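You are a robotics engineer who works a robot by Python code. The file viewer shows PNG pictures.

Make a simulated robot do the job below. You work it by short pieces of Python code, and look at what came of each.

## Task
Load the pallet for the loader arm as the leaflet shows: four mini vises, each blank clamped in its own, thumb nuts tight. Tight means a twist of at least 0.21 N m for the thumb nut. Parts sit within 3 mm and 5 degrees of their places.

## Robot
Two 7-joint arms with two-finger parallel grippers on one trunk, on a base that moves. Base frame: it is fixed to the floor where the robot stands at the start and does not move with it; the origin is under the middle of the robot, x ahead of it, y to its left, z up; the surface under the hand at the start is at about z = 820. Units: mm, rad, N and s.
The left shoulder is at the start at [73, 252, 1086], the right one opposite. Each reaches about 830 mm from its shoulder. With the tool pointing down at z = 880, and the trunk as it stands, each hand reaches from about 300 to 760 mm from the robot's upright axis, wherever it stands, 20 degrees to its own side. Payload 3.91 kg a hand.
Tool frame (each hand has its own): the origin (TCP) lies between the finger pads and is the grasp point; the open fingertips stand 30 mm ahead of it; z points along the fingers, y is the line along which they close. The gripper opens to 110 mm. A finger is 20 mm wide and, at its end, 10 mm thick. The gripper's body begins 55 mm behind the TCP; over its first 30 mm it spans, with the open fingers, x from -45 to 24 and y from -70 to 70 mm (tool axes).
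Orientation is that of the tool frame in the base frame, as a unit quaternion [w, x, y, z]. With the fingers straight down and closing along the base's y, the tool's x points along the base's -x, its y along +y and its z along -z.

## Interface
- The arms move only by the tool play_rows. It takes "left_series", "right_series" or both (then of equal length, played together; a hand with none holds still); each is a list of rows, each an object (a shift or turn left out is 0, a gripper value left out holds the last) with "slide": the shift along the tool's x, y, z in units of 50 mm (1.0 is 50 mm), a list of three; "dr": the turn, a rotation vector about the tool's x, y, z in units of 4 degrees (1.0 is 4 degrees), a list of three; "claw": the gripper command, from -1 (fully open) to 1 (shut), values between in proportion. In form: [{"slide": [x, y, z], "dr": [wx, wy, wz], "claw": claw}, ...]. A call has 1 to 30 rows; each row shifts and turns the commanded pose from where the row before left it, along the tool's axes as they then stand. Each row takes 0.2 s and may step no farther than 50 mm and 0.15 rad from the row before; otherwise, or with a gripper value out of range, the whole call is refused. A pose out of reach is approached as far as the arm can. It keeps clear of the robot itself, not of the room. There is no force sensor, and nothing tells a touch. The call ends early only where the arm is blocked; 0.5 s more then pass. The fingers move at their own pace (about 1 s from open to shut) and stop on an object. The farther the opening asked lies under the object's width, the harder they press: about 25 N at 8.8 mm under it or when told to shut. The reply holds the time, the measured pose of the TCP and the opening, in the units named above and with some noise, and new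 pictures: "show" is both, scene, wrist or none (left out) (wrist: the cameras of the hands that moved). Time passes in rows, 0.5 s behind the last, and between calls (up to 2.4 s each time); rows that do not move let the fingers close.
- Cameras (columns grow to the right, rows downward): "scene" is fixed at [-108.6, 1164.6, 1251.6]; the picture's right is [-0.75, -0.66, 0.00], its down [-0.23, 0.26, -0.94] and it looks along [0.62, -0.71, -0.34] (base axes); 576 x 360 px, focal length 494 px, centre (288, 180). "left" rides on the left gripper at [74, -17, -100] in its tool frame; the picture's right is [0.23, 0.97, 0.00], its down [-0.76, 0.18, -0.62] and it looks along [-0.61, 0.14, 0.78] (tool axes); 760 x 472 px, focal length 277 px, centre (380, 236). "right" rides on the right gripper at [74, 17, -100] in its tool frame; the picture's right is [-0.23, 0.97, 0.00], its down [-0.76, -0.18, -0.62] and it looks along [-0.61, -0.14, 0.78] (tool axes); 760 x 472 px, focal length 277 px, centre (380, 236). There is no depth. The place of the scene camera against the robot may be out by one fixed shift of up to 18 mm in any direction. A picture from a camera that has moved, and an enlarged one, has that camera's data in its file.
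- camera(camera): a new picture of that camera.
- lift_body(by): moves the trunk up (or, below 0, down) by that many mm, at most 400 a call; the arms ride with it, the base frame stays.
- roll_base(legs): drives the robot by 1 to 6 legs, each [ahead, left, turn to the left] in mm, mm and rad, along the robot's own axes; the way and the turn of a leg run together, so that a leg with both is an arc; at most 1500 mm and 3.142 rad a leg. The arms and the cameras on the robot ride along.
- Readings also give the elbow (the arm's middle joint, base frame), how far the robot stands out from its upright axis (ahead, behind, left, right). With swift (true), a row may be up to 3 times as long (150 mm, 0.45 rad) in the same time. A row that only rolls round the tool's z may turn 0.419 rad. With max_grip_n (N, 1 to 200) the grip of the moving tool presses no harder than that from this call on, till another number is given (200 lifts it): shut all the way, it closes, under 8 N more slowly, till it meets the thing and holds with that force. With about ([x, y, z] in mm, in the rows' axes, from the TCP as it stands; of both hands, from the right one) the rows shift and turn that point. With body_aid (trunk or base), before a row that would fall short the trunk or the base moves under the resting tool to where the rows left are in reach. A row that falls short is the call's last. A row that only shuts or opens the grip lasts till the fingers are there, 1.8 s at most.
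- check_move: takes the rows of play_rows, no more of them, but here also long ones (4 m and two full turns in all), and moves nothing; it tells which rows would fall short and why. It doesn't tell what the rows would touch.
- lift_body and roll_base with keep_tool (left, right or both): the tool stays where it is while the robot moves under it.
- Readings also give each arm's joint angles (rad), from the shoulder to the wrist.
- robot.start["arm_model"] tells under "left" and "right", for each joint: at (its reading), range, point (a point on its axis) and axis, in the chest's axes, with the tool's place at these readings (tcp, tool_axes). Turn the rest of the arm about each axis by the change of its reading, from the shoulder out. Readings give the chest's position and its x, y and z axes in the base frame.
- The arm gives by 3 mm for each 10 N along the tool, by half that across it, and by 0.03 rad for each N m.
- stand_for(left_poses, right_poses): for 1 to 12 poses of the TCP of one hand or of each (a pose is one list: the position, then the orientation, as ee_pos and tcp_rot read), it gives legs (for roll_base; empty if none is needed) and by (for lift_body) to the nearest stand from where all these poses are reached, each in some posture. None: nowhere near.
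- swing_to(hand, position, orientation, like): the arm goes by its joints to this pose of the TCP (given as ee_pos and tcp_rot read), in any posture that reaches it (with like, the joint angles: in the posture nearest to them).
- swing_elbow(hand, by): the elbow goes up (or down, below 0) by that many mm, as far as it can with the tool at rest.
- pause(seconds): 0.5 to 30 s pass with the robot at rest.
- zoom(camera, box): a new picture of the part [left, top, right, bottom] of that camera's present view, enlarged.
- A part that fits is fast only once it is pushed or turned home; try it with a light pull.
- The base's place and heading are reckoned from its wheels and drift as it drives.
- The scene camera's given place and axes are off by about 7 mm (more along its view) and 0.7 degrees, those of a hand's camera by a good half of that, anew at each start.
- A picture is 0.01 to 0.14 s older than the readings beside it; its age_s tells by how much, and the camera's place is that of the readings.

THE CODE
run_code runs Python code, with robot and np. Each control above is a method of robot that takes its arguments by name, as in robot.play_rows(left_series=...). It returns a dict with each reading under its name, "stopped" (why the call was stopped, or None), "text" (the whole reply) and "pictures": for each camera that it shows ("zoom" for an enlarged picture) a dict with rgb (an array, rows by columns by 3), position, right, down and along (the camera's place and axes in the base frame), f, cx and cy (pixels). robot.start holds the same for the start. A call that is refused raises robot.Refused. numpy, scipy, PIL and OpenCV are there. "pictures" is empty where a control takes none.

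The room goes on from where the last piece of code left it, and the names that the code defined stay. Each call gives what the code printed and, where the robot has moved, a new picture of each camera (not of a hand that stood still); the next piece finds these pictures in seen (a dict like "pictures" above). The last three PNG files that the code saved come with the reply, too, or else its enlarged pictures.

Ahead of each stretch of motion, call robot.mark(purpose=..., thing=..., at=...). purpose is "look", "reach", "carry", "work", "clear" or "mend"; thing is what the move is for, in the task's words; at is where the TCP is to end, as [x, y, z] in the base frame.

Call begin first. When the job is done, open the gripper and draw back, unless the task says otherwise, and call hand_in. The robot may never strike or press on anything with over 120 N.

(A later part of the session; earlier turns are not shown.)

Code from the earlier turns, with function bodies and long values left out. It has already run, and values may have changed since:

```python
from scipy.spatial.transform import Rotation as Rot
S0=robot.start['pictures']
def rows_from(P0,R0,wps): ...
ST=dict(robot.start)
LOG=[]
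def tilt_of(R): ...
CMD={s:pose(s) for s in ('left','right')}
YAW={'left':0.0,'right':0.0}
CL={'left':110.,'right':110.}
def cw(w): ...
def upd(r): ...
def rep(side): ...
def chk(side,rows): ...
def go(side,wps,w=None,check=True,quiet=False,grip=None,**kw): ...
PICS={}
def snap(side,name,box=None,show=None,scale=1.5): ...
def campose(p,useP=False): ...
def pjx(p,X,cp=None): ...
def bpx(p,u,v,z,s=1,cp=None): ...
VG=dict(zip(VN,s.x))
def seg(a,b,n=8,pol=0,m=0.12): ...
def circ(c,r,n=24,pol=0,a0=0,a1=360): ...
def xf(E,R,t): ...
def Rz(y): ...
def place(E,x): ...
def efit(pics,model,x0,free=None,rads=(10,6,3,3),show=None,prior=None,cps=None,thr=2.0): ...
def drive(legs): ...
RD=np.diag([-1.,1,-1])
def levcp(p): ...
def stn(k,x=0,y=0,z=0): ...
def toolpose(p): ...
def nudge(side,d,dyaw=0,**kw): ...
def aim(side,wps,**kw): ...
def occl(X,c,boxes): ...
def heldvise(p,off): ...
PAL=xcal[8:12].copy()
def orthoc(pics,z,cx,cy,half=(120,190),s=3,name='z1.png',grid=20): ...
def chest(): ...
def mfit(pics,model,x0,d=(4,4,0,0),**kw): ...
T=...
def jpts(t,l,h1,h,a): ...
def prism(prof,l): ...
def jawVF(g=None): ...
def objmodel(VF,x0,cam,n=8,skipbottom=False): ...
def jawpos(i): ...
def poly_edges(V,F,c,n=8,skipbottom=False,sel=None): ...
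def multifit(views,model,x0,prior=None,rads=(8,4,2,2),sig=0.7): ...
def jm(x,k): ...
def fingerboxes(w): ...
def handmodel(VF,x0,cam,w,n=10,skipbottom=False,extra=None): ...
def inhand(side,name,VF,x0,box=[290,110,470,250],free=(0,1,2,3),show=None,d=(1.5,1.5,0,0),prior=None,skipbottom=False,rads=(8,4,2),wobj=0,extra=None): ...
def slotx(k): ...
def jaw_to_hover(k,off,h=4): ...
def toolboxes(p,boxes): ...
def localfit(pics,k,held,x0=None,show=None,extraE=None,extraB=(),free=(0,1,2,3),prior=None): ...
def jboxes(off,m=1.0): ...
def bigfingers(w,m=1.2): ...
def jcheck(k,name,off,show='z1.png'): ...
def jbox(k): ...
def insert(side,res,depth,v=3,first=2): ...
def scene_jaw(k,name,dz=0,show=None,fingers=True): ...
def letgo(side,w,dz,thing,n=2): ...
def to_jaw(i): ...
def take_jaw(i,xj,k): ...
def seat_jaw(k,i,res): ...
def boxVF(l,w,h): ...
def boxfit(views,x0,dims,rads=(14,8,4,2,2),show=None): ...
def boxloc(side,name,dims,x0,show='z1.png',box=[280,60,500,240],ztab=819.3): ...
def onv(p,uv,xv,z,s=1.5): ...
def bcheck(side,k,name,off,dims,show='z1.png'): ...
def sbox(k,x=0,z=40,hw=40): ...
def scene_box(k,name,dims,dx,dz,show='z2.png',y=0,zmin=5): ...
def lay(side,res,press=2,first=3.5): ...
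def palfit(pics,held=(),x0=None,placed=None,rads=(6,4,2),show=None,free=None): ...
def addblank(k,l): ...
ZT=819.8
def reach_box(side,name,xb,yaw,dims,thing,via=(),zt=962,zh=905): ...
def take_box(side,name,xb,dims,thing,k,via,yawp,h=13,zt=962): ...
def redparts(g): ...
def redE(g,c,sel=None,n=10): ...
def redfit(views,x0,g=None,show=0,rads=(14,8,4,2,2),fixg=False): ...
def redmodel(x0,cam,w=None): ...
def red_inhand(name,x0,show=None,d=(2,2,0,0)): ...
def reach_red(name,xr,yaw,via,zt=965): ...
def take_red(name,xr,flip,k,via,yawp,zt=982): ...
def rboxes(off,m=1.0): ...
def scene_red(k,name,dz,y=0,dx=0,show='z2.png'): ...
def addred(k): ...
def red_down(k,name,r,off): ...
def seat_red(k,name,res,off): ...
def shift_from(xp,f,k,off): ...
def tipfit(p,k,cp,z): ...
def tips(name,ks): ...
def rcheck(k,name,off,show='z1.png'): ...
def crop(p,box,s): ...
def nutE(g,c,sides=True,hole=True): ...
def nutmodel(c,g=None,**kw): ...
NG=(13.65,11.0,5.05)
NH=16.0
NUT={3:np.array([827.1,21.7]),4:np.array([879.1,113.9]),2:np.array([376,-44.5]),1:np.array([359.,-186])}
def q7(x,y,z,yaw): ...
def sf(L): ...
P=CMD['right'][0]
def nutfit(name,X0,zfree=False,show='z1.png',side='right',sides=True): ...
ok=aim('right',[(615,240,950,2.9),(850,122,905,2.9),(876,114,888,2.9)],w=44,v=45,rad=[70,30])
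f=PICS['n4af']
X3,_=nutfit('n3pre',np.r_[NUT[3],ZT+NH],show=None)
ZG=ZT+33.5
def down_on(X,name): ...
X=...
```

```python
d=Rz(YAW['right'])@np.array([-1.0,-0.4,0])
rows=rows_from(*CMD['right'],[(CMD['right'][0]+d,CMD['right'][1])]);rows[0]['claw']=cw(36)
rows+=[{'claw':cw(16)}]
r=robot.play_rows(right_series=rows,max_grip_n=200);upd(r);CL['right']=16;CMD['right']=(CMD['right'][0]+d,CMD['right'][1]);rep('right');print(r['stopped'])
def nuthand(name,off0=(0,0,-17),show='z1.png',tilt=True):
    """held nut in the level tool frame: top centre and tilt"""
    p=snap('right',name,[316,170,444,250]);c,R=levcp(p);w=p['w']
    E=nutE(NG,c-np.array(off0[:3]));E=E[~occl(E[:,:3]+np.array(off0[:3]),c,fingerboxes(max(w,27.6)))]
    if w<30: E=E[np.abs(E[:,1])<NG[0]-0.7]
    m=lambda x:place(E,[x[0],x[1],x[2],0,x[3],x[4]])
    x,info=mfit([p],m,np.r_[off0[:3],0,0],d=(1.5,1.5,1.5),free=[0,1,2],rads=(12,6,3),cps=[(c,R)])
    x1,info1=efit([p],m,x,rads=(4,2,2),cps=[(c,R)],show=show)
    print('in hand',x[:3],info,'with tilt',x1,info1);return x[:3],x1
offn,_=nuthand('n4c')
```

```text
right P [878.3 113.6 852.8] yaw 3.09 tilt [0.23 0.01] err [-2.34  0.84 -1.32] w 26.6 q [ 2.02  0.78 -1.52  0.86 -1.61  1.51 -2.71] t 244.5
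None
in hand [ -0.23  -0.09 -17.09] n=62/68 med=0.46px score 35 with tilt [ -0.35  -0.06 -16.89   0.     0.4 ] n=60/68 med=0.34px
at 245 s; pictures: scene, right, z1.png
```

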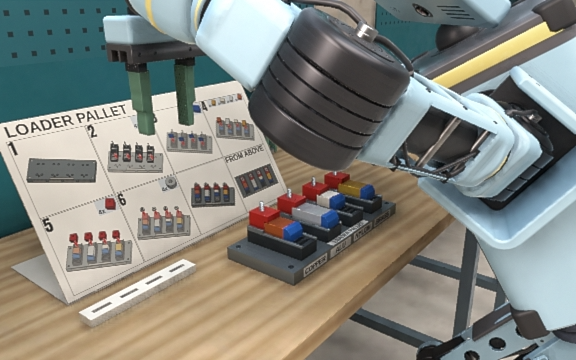

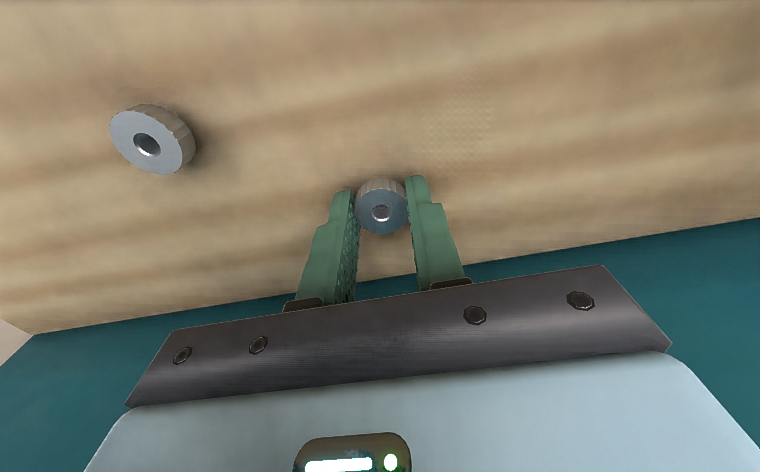

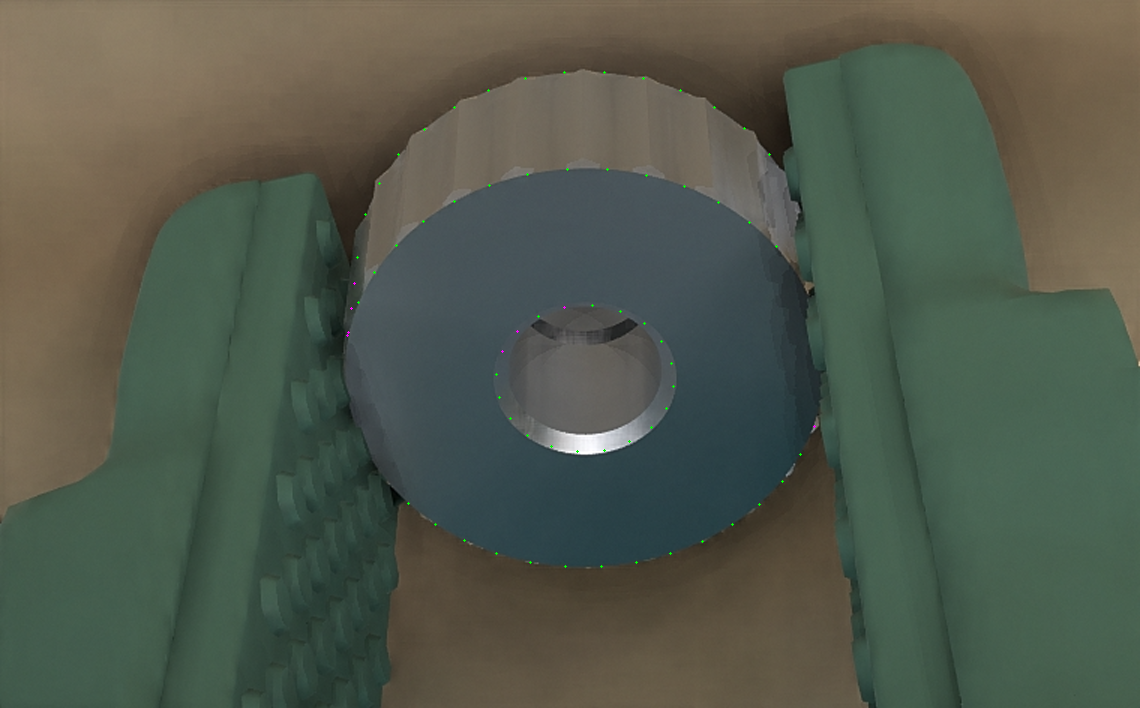

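```python
ZTIP=921.3
S=[stn(k,VG['xs'],0,0)[:2] for k in range(4)]
zh=ZTIP+6+NH-offn[2]
robot.mark(purpose='carry',thing='thumb nut',at=[float(S[0][0]),float(S[0][1]),float(zh-6)])
ok=aim('right',[(876,114,890,3),(590,240,975,35),(480,500,985,75),(*S[0],978,86),(*S[0],zh,86)],v=45,rad=[20,80,50,12])
print(ST["right joints allow a turn about the tool's z of"],ST['right_elbow'])
if ok:
    offn,xt=nuthand('n4d',offn,show=None)
    f=snap('right','n4ef',show='z1.png')
    u=pjx(dict(S0['scene'],side='scene'),[*S[0],ZTIP+5])[0];snap('scene','n4es',[u[0]-40,u[1]-25,u[0]+40,u[1]+25],show='z2.png')
    l=snap('left','n4el');u=pjx(l,[*S[0],ZTIP+5])[0];snap('left','n4el2',[u[0]-63,u[1]-39,u[0]+63,u[1]+39],show='z3.png')
```

```text
right P [466.5 580.  961.9] yaw 86.11 tilt [0.01 0.32] err [-0.03  0.81  0.31] w 26.6 q [ 2.23 -0.12 -1.49  1.41 -1.47  1.66 -2.71] t 248.5
[5.76, -0.175] [549.4, 280.8, 1118.6]
in hand [ -0.19  -0.09 -17.11] n=63/68 med=0.37px score 37 with tilt [ -0.31  -0.07 -16.9   -0.05   0.34] n=63/68 med=0.29px
at 249 s; pictures: scene, right, z1.png, z2.png, z3.png
```

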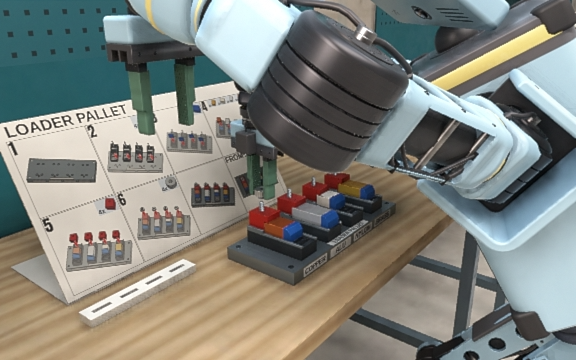

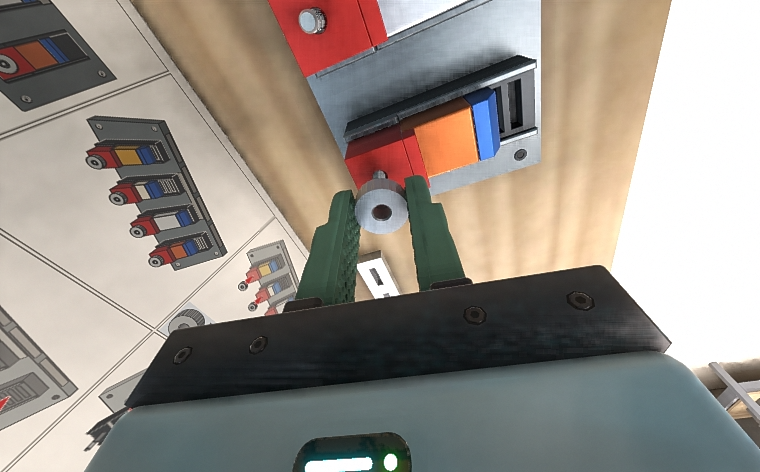

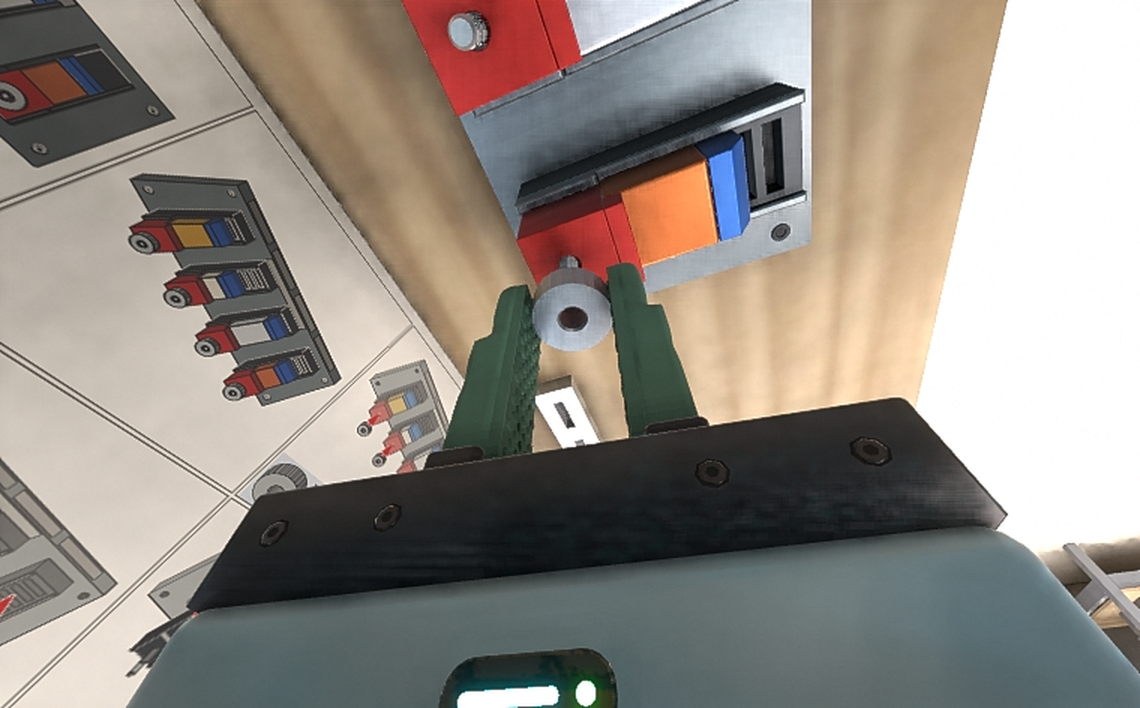

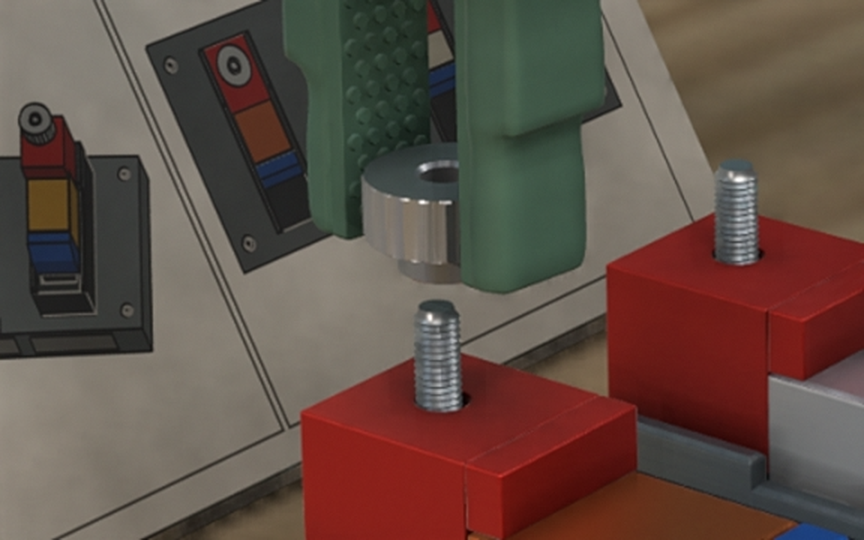

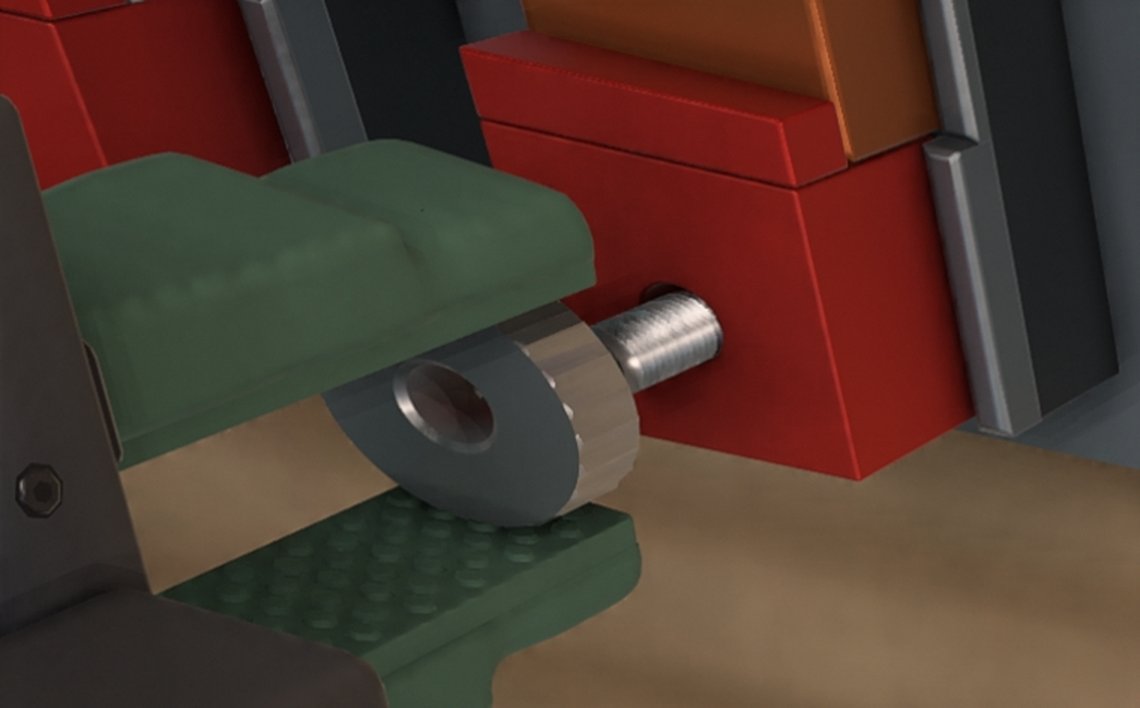

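```python
SR=np.array([0.75,0.66,0]);SR/=np.linalg.norm(SR)
def nboxes(off,m=1.0): return [(np.eye(3),np.array(off[:3]),[-NG[0]-m,-NG[0]-m,-NH-m],[NG[0]+m,NG[0]+m,m])]
def scene_pic(k,name):
    u=pjx(dict(S0['scene'],side='scene'),[*S[k],ZTIP+4])[0];return snap('scene',name,[u[0]-40,u[1]-25,u[0]+40,u[1]+25])
STUDS={}
def lat(p,X):
    d=np.array(X)-campose(p)[0];d[2]=0;d/=np.linalg.norm(d);return np.array([d[1],-d[0],0]),d
def scene_stud(k,p,show=None):
    X=np.r_[S[k],ZTIP];l,dd=lat(p,X)
    E=np.vstack([circ([0,0,0],2.98,20)]+[seg(s*3.85*l+[0,0,-14],s*3.85*l+[0,0,-2],12) for s in(-1,1)])
    x,info=mfit([p],lambda x:xf(E,np.eye(3),X+l*x[0]+[0,0,x[1]]),[0,0],d=(0.7,0.7),rads=(4,2,2),show=show)
    STUDS[k]=x;print('scene stud',x,info);return x
def scene_nut(k,p,top,dep=0,show='z2.png',f=None):
    """lateral offset of the nut from the stud and height of its top over the stud tip"""
    X=np.r_[S[k],ZTIP];l,dd=lat(p,X);c=campose(p)[0];X=X+l*STUDS[k][0]+[0,0,STUDS[k][1]]+dd*dep
    E=nutE(NG,c-X)
    if f is not None:
        B=toolboxes(f,bigfingers(f['w']));E=E[~occl(E[:,:3]+X+[0,0,top],c,B)]
    x,info=mfit([p],lambda x:xf(E,np.eye(3),X+l*x[0]+[0,0,x[1]]),[0,top],d=(0.8,1.2),rads=(5,3,2),show=show)
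    print('scene nut lat, top over tip',x,info,'l',l[:2]);return x,l
def ncheck(k,name,off,show='z1.png'):
    f=snap('right',name+'f');held=toolboxes(f,nboxes(off)+bigfingers(f['w']))
    xp,info,E=palfit([f],held,show=show);Pt,Rt=toolpose(f);c=Pt+Rt@RD@(np.array(off[:3])-[0,0,NH])
    T=np.array(xp[:3])+Rz(xp[3])@np.array([VG['xs'],(1.5-k)*82,ZTIP-PAL[2]]);d=T-c
    print('pal',xp,info,'shift',d[:2],'gap %.2f'%-d[2],'tilt',tilt_of(Rt))
    return d,f,c
scene_stud(0,PICS['n4es'],show='z3.png')
d,f,c=ncheck(0,'n4g',offn)
T=tips('n4g',(1,));print(T[1][:2],'-> shift',T[1][0]+82*Rz(PAL[3])[:2,1]-c[:2])
x,l=scene_nut(0,PICS['n4es'],NH-d[2],f=f);print('hand lateral',-d@l)
```

```text
scene stud [-0.02  0.  ] n=43/44 med=0.29px score 29
pal [429.71 455.91 843.87   2.85] n=75/184 med=0.13px score 70 shift [1.1  0.84] gap 7.39 tilt [-0.13  0.26]
Traceback (most recent call last):
  File "code118", line 29, in <module>
    T=tips('n4g',(1,));print(T[1][:2],'-> shift',T[1][0]+82*Rz(PAL[3])[:2,1]-c[:2])
                             ~^^^
KeyError: 1
at 249 s; pictures: z3.png, z1.png
```

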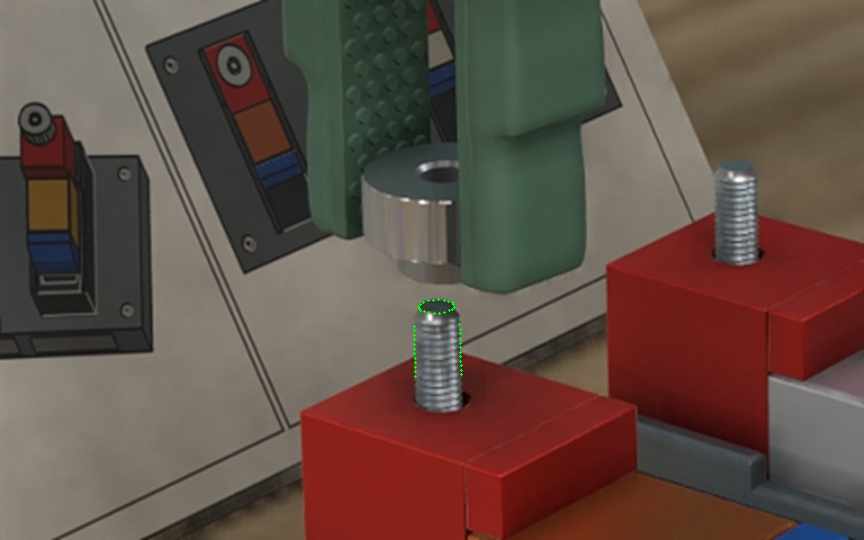

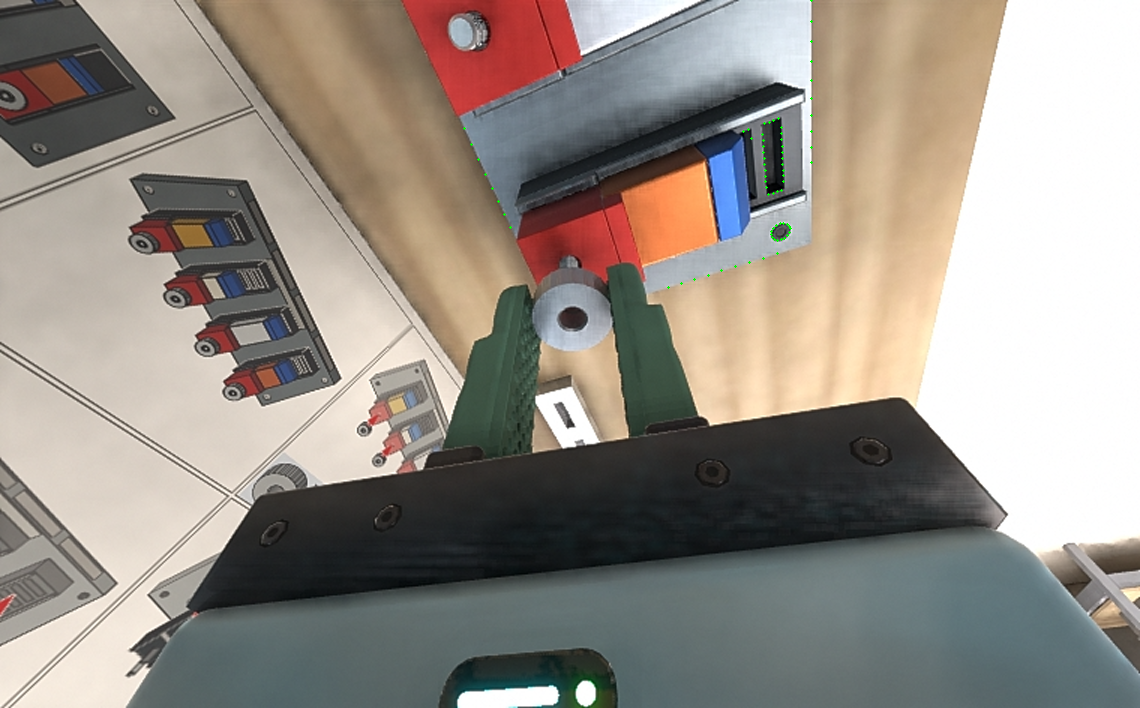

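```python
def tips(name,ks):
    f=PICS[name+'f'];cp=campose(f);out={}
    for k in ks:
        X=np.r_[S[k],ZTIP];u=pjx(f,X,cp)[0]
        if not(15<u[0]<745 and 11<u[1]<450): continue
        x0=int(np.clip(u[0]-60,0,640));y0=int(np.clip(u[1]-37,0,397))
        p=snap('right',name+'tip%d'%k,[x0,y0,x0+120,y0+75])
        x,info=mfit([p],lambda x:circ([x[0],x[1],ZTIP],2.98,30),[X[0],X[1]],d=(1.2,1.2),rads=(8,4,2),cps=[cp]);out[k]=(x,info,p)
    return out
T=tips('n4g',(1,));print(T[1][:2],'-> shift',T[1][0]+82*Rz(PAL[3])[:2,1]-c[:2])
x,l=scene_nut(0,PICS['n4es'],NH-d[2],f=f);print('hand lateral',-d@l)
```

```text
(array([471.92, 498.83]), 'n=30/30 med=0.61px score 21') -> shift [1.43 0.62]
scene nut lat, top over tip [ 2.1  24.23] n=33/36 med=0.36px score 24 l [-0.72 -0.7 ]
hand lateral 1.3789619458335316
at 249 s; pictures: z2.png
```

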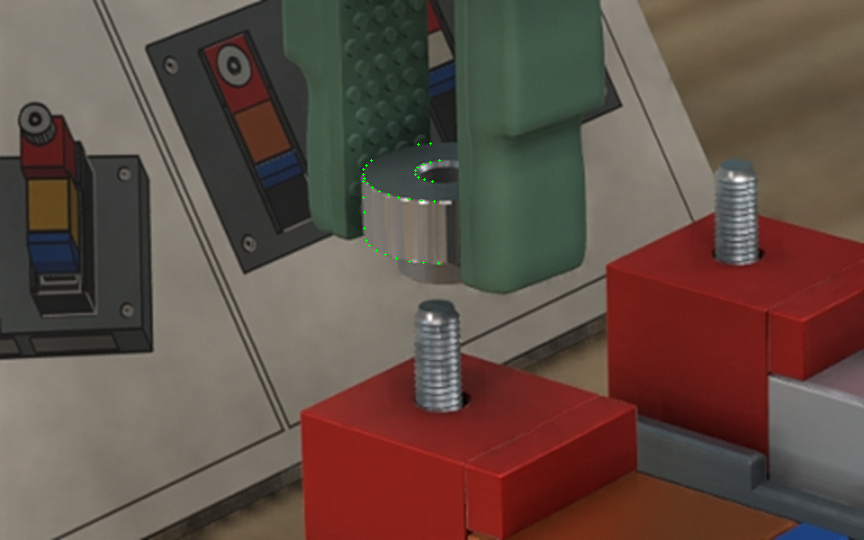

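```python
def nmeas(k,name,off,show=True):
    d,f,c=ncheck(k,name,off,show=None)
    T=tips(name,(k+1,)) if k<3 else {}
    for j in T:
        s=T[j][0]+82*Rz(PAL[3])[:2,1]-c[:2];print('  by tip',s,T[j][1])
    try:
        p=scene_pic(k,name+'s');x,l=scene_nut(k,p,NH-d[2],f=f,show='z2.png' if show else None);print('  hand lateral %.2f'%(-d@l))
    except Exception as e: print('scene failed',e);x=l=None
    return d,x,l
nudge('right',[1.6,1.1,-5.8],v=3)
d,x,l=nmeas(0,'n4h',offn)
```

```text
right P [468.4 581.4 955.4] yaw 86.03 tilt [0.09 0.24] err [ 0.27  1.11 -0.39] w 26.6 q [ 2.22 -0.12 -1.49  1.4  -1.48  1.65 -2.72] t 249.5
pal [429.08 455.18 843.41   2.9 ] n=76/186 med=0.14px score 70 shift [-0.8  -0.69] gap 1.97 tilt [-0.09  0.18]
  by tip [-0.44 -0.68] n=30/30 med=0.75px score 17
scene nut lat, top over tip [-0.27 18.85] n=33/37 med=0.36px score 22 l [-0.72 -0.7 ]
  hand lateral -1.05
at 250 s; pictures: scene, right, z2.png
```

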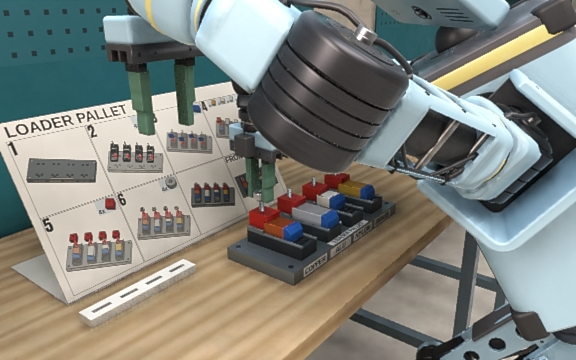

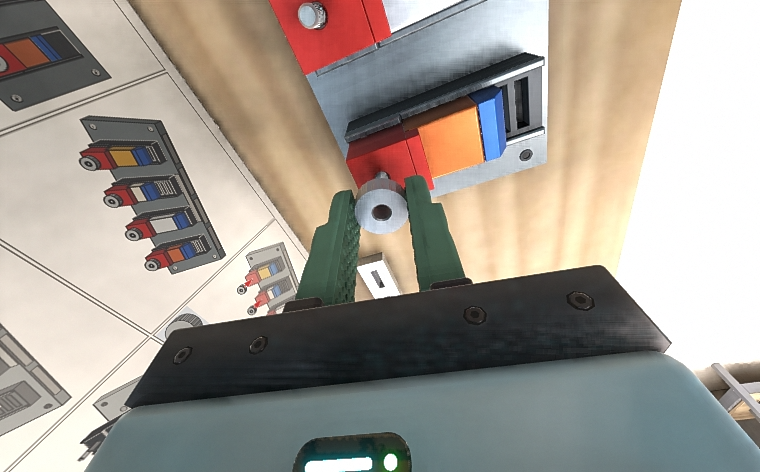

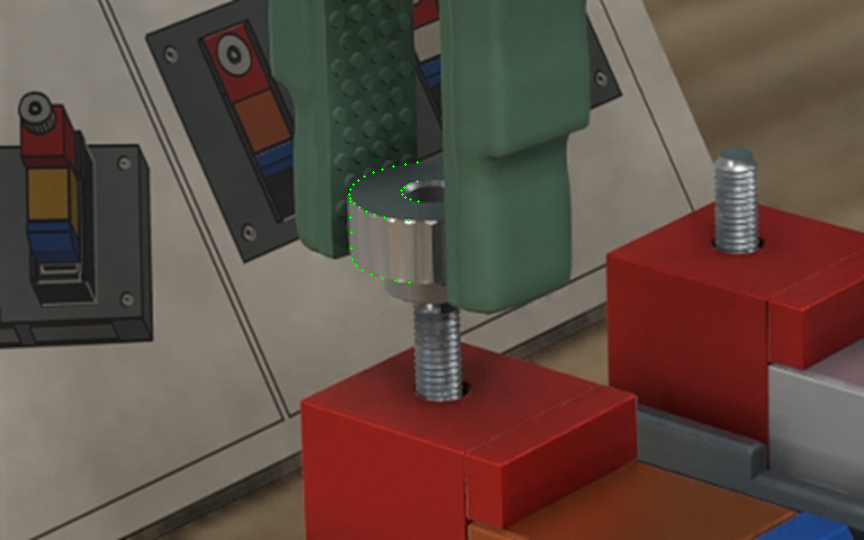

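```python
P=CMD['right'][0]+[-0.35,-0.4,0];y=YAW['right']
go('right',[(P[0],P[1],P[2]-1,y),(P[0],P[1],P[2]-6.2,y)],v=2.5,rad=0.3)
o2,_=nuthand('n4i',offn,show=None)
d,x,l=nmeas(0,'n4i',o2)
```

```text
right P [467.1 582.  950.1] yaw 86.03 tilt [0.09 0.24] err [-0.68  2.11  0.51] w 26.6 q [ 2.21 -0.12 -1.5   1.41 -1.48  1.64 -2.71] t 250.5
in hand [ -0.2   -0.08 -17.1 ] n=62/68 med=0.46px score 36 with tilt [ -0.36  -0.05 -16.82  -0.03   0.4 ] n=61/68 med=0.35px
pal [427.81 455.34 843.87   2.85] n=75/183 med=0.16px score 68 shift [-0.3  -0.68] gap -3.60 tilt [-0.25  0.21]
  by tip [ 0.27 -0.85] n=30/30 med=0.80px score 18
scene nut lat, top over tip [ 0.17 13.16] n=28/34 med=0.44px score 19 l [-0.72 -0.7 ]
  hand lateral -0.70
at 251 s; pictures: scene, right, z2.png
```

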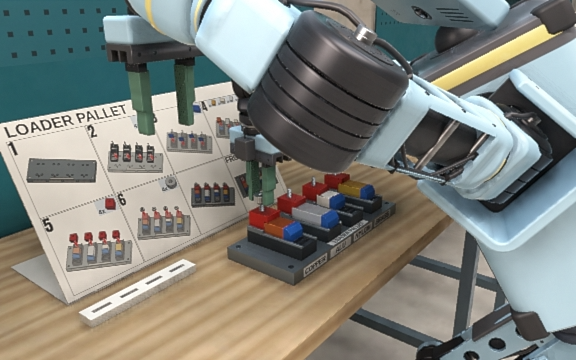

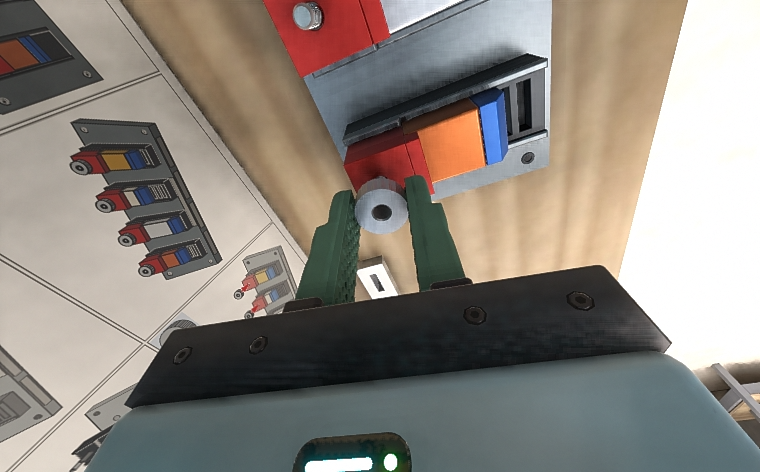

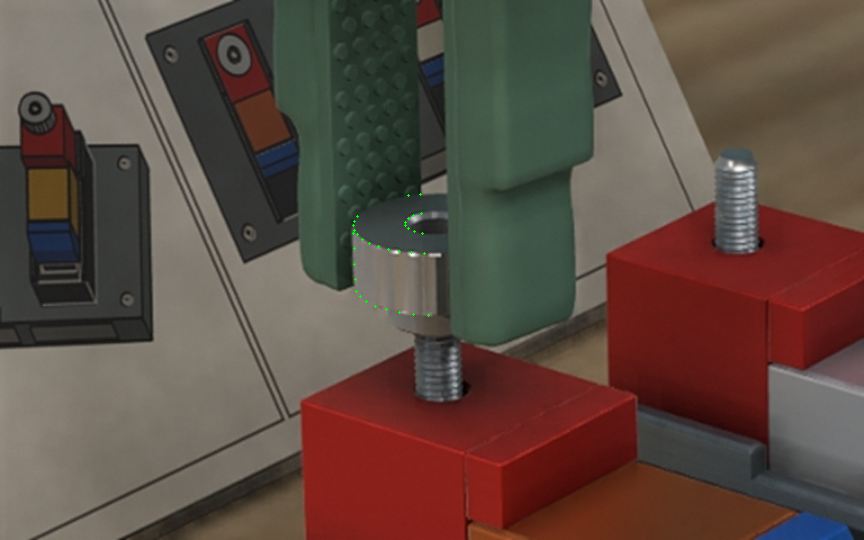

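```python
robot.mark(purpose='work',thing='thumb nut',at=[float(S[0][0]),float(S[0][1]),938.])
nudge('right',[0.2,-0.5,-3],v=2.5)
o2,_=nuthand('n4j',offn,show=None)
d,x,l=nmeas(0,'n4j',o2)
```

```text
right P [467.6 581.1 947.6] yaw 86.03 tilt [0.17 0.16] err [-0.38  1.71  1.01] w 26.6 q [ 2.21 -0.12 -1.5   1.41 -1.49  1.64 -2.71] t 251.2
in hand [ -0.24  -0.09 -17.05] n=63/68 med=0.44px score 36 with tilt [ -0.34  -0.06 -16.85  -0.05   0.39] n=62/68 med=0.32px
pal [428.96 456.34 843.94   2.86] n=75/183 med=0.12px score 69 shift [-0.07 -0.48] gap -6.78 tilt [-0.06  0.19]
  by tip [ 0.37 -0.59] n=30/30 med=0.53px score 21
scene nut lat, top over tip [0.5 9.9] n=26/32 med=0.32px score 17 l [-0.72 -0.7 ]
  hand lateral -0.38
at 251 s; pictures: scene, right, z2.png
```

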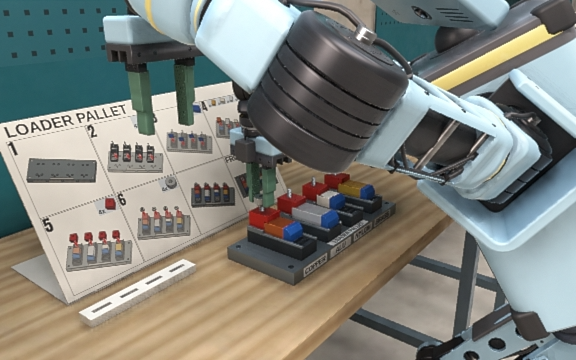

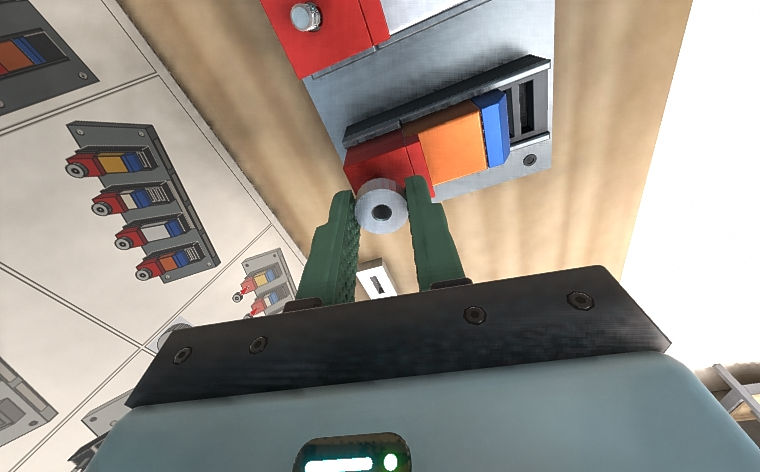

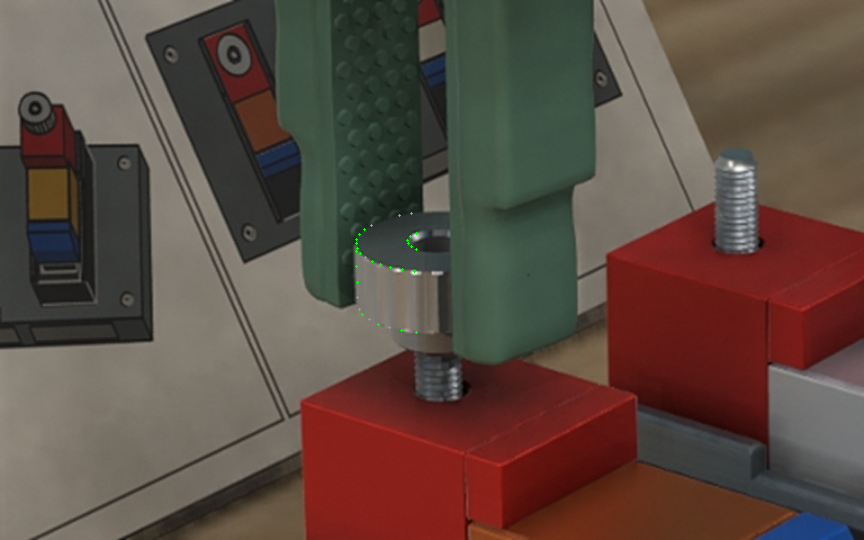

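```python
nudge('right',[0.1,-0.2,-4.5],v=2.5)
o2,_=nuthand('n4k',offn,show=None)
d,x,l=nmeas(0,'n4k',o2)
```

```text
right P [467.1 579.7 942.7] yaw 85.87 tilt [0.09 0.24] err [-0.98  0.51  0.61] w 26.5 q [ 2.2  -0.11 -1.51  1.42 -1.5   1.63 -2.71] t 252.2
in hand [ -0.17  -0.1  -17.28] n=64/68 med=0.47px score 37 with tilt [ -0.27  -0.08 -17.09  -0.01   0.34] n=64/68 med=0.29px
pal [429.05 454.9  843.81   2.87] n=74/171 med=0.18px score 68 shift [-0.8  -0.32] gap -11.89 tilt [-0.04  0.24]
  by tip [-0.27 -0.37] n=30/30 med=0.84px score 15
scene nut lat, top over tip [0.07 5.22] n=33/38 med=0.52px score 22 l [-0.72 -0.7 ]
  hand lateral -0.80
at 252 s; pictures: scene, right, z2.png
```

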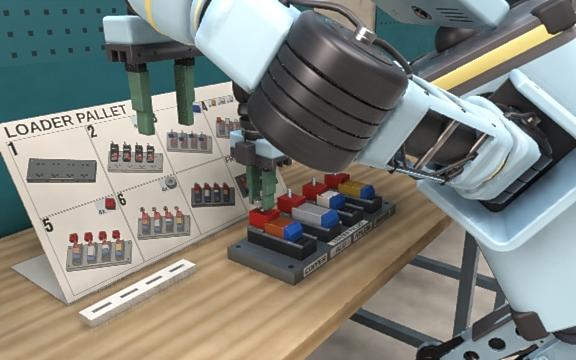

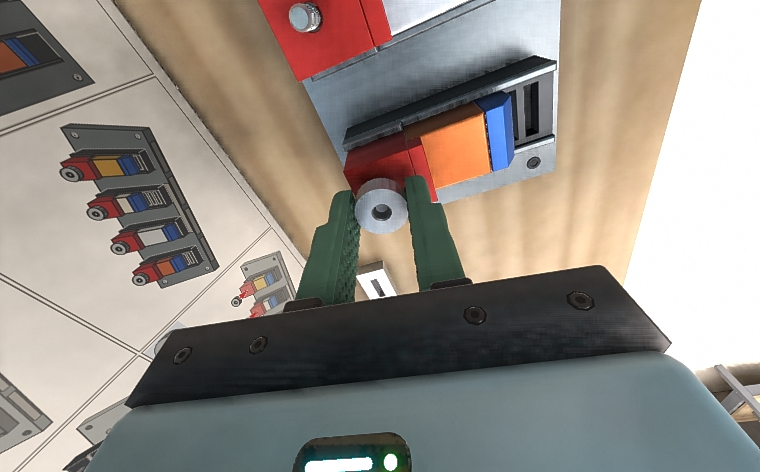

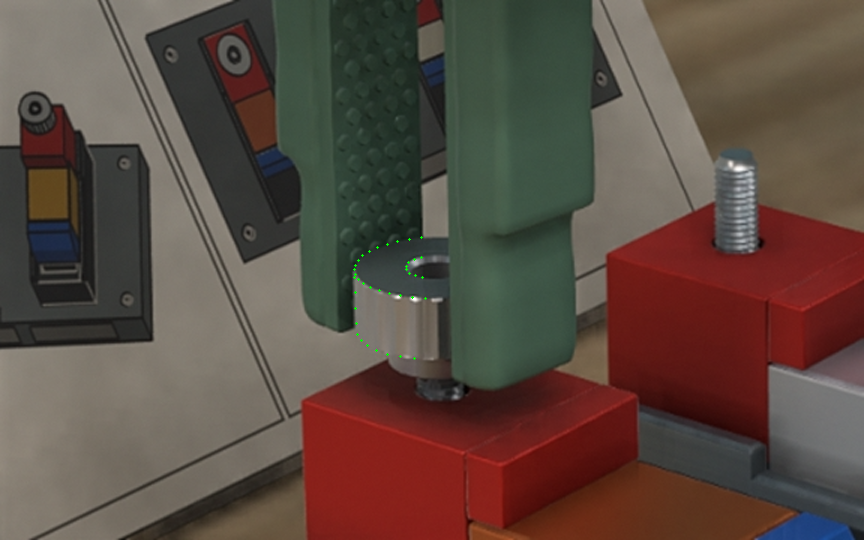

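```python
nudge('right',[0,0,-3],v=2.5)
o2,_=nuthand('n4l',offn,show=None)
d,x,l=nmeas(0,'n4l',o2)
```

```text
right P [467.1 579.6 942.7] yaw 85.95 tilt [0.02 0.49] err [-0.98  0.41  3.61] w 26.5 q [ 2.2  -0.11 -1.51  1.42 -1.5   1.63 -2.71] t 253.0
in hand [ -0.15  -0.11 -17.3 ] n=64/68 med=0.65px score 36 with tilt [ -0.25  -0.08 -17.1   -0.04   0.41] n=63/68 med=0.26px
pal [429.53 454.82 843.54   2.85] n=74/171 med=0.11px score 69 shift [-0.68 -0.42] gap -11.80 tilt [0.04 0.25]
  by tip [-0.37 -0.37] n=30/30 med=0.86px score 15
scene nut lat, top over tip [0.03 5.24] n=33/37 med=0.59px score 21 l [-0.72 -0.7 ]
  hand lateral -0.78
at 253 s; pictures: scene, z2.png
```

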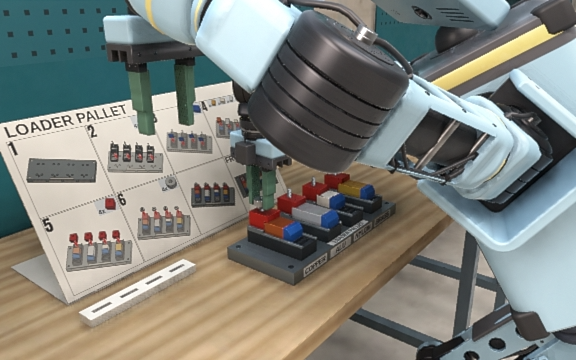

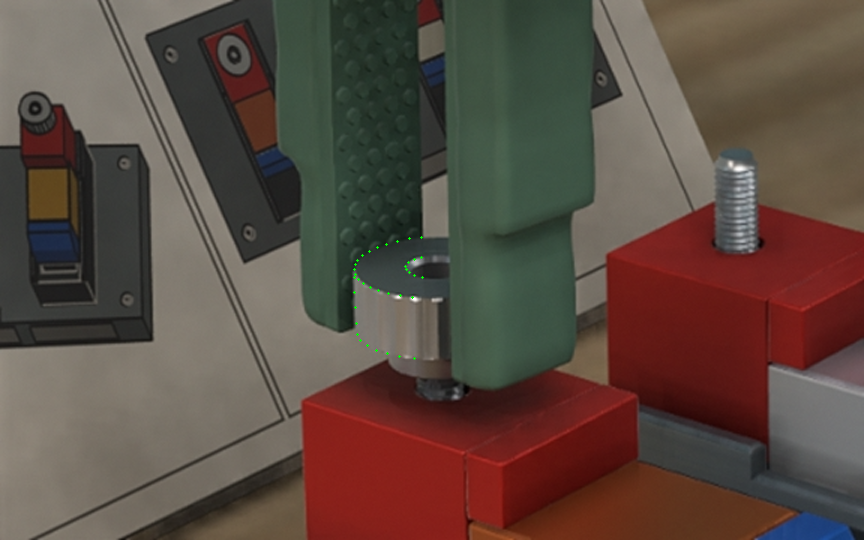

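```python
def rollrows(deg,step=23.8):
    a=abs(deg);n=int(np.ceil(a/step+0.8));prof=np.ones(n)
    if n>2: prof[0]=0.6;prof[-1]=0.6
    while a/prof.sum()>step: prof=np.insert(prof,1,1.)
    return [{'dr':[0,0,float(np.sign(deg)*a*p/prof.sum()/4)]} for p in prof]
def play(rows,side='right',**kw):
    """play rows and keep the commanded pose in step"""
    P,R=CMD[side];P=P.copy();y=YAW[side]
    for r_ in rows:
        P=P+R@(np.array(r_.get('slide',[0,0,0]),float)*50);dr=np.array(r_.get('dr',[0,0,0]),float)*4
        R=R@Rot.from_rotvec(np.radians(dr)).as_matrix();y-=dr[2]
    r=robot.play_rows(**{side+'_series':rows},**kw);upd(r);LOG.append((side,r['text']))
    CMD[side]=(P,R);YAW[side]=y
    if r['stopped']: print('STOPPED',r['stopped'],r['text'][:600])
    rep(side);print('  allow',ST["right joints allow a turn about the tool's z of"]);return not r['stopped']
rows=rollrows(324);print(len(rows),chk('right',rows)[:300])
if 'every row is in reach' in chk('right',rows):
    play(rows)
    o2,_=nuthand('n4m',offn,show='z1.png')
    d,x,l=nmeas(0,'n4m',o2)
```

```text
15 every row is in reach
right P [467.9 580.6 939.2] yaw 121.85 tilt [ 0.04 -0.16] err [-0.18  1.41  0.11] w 24.9 q [ 2.42 -0.13 -1.75  1.41 -1.24  1.41  2.9 ] t 256.4
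  allow [0.0, -5.934]
in hand [  0.08  -0.06 -15.97] n=63/68 med=0.43px score 36 with tilt [  0.    -0.05 -15.82  -0.15   0.22] n=64/68 med=0.48px
pal [429.14 456.8  844.01   2.84] n=52/137 med=0.15px score 47 shift [-0.77  0.3 ] gap -12.48 tilt [ 0.12 -0.2 ]
scene nut lat, top over tip [0.28 4.11] n=58/60 med=0.28px score 48 l [-0.72 -0.7 ]
  hand lateral -0.35
at 256 s; pictures: scene, right, z1.png, z2.png
```

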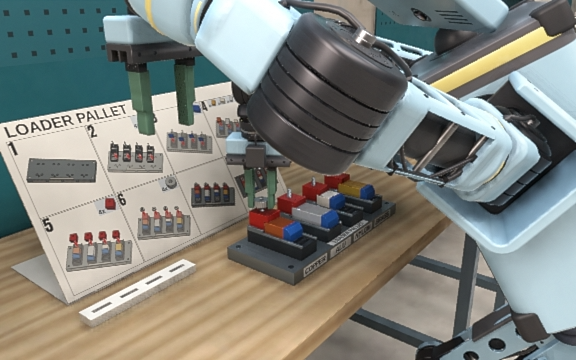

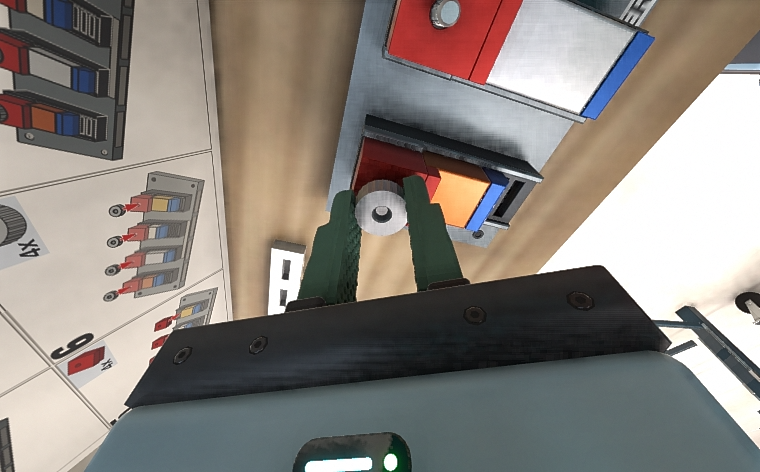

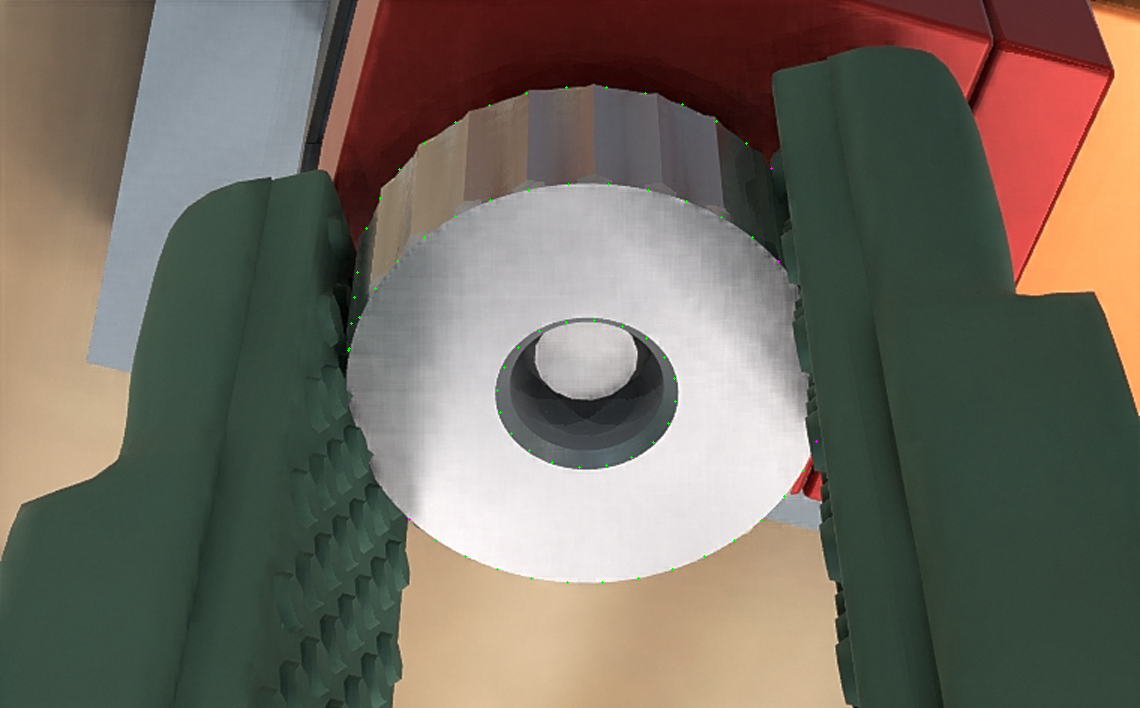

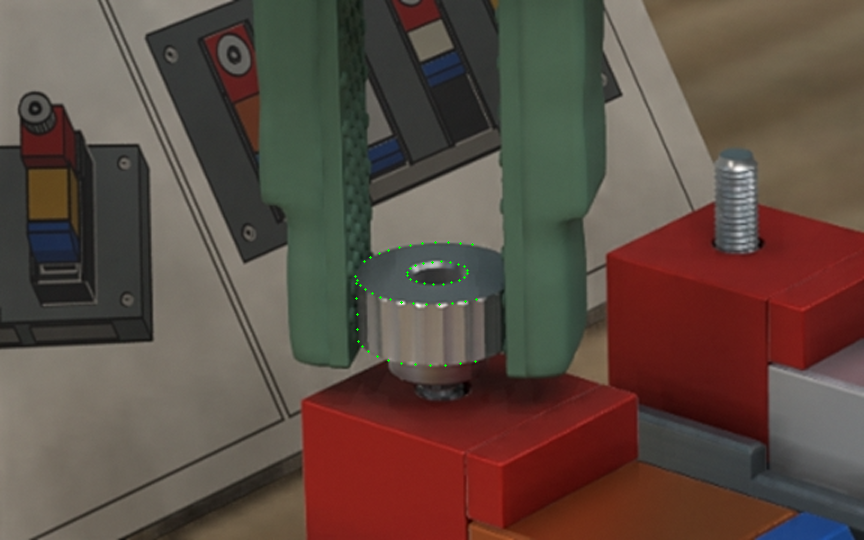

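```python
def backrows(deg,dW=(0,0,0),w=36):
    """open, roll back by deg, and shift by dW (world) in a last slow row"""
    last=7.0;rows=[{'claw':cw(w)}]+rollrows(-(deg-last))
    if len(rows)>3:
        a=deg-last;n=int(np.ceil((a+0.4*23.8)/23.8));prof=np.ones(n);prof[0]=0.6
        rows=[{'claw':cw(w)}]+[{'dr':[0,0,float(-a*p/prof.sum()/4)]} for p in prof]
    R=CMD['right'][1]@Rot.from_rotvec([0,0,np.radians(-(deg-last))]).as_matrix()
    rows.append({'slide':[float(v) for v in R.T@np.array(dW,float)/50],'dr':[0,0,-last/4]});return rows
rows=backrows(90-YAW['right'],(0,0,-1.0));print(len(rows),[round(r.get('dr',[0,0,0])[2]*4,1) for r in rows],chk('right',rows)[:200])
if 'every row is in reach' in chk('right',rows):
    play(rows);CL['right']=36
    o2,_=nuthand('n4n',(0,0,-15),show='z1.png')
    d,x,l=nmeas(0,'n4n',o2)
```

```text
16 [0, -14.2, -23.6, -23.6, -23.6, -23.6, -23.6, -23.6, -23.6, -23.6, -23.6, -23.6, -23.6, -23.6, -23.6, -7.0] every row is in reach
right P [468.5 581.3 937.7] yaw 90.49 tilt [-0.41  0.08] err [ 0.42  2.11 -0.39] w 36.3 q [ 2.18 -0.11 -1.5   1.41 -1.51  1.64 -2.79] t 260.2
  allow [5.76, -0.175]
in hand [  0.38  -0.1  -14.17] n=80/84 med=0.33px score 49 with tilt [  0.4   -0.1  -14.2   -0.42   0.02] n=78/84 med=0.26px
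pal [428.5  454.91 844.39   2.88] n=73/169 med=0.07px score 69 shift [-0.7  -0.17] gap -12.63 tilt [-0.31 -0.14]
  by tip [-2.01  0.94] n=12/30 med=0.51px score 9
scene nut lat, top over tip [0.16 4.13] n=49/54 med=0.33px score 37 l [-0.72 -0.7 ]
  hand lateral -0.62
at 260 s; pictures: scene, right, z1.png, z2.png
```

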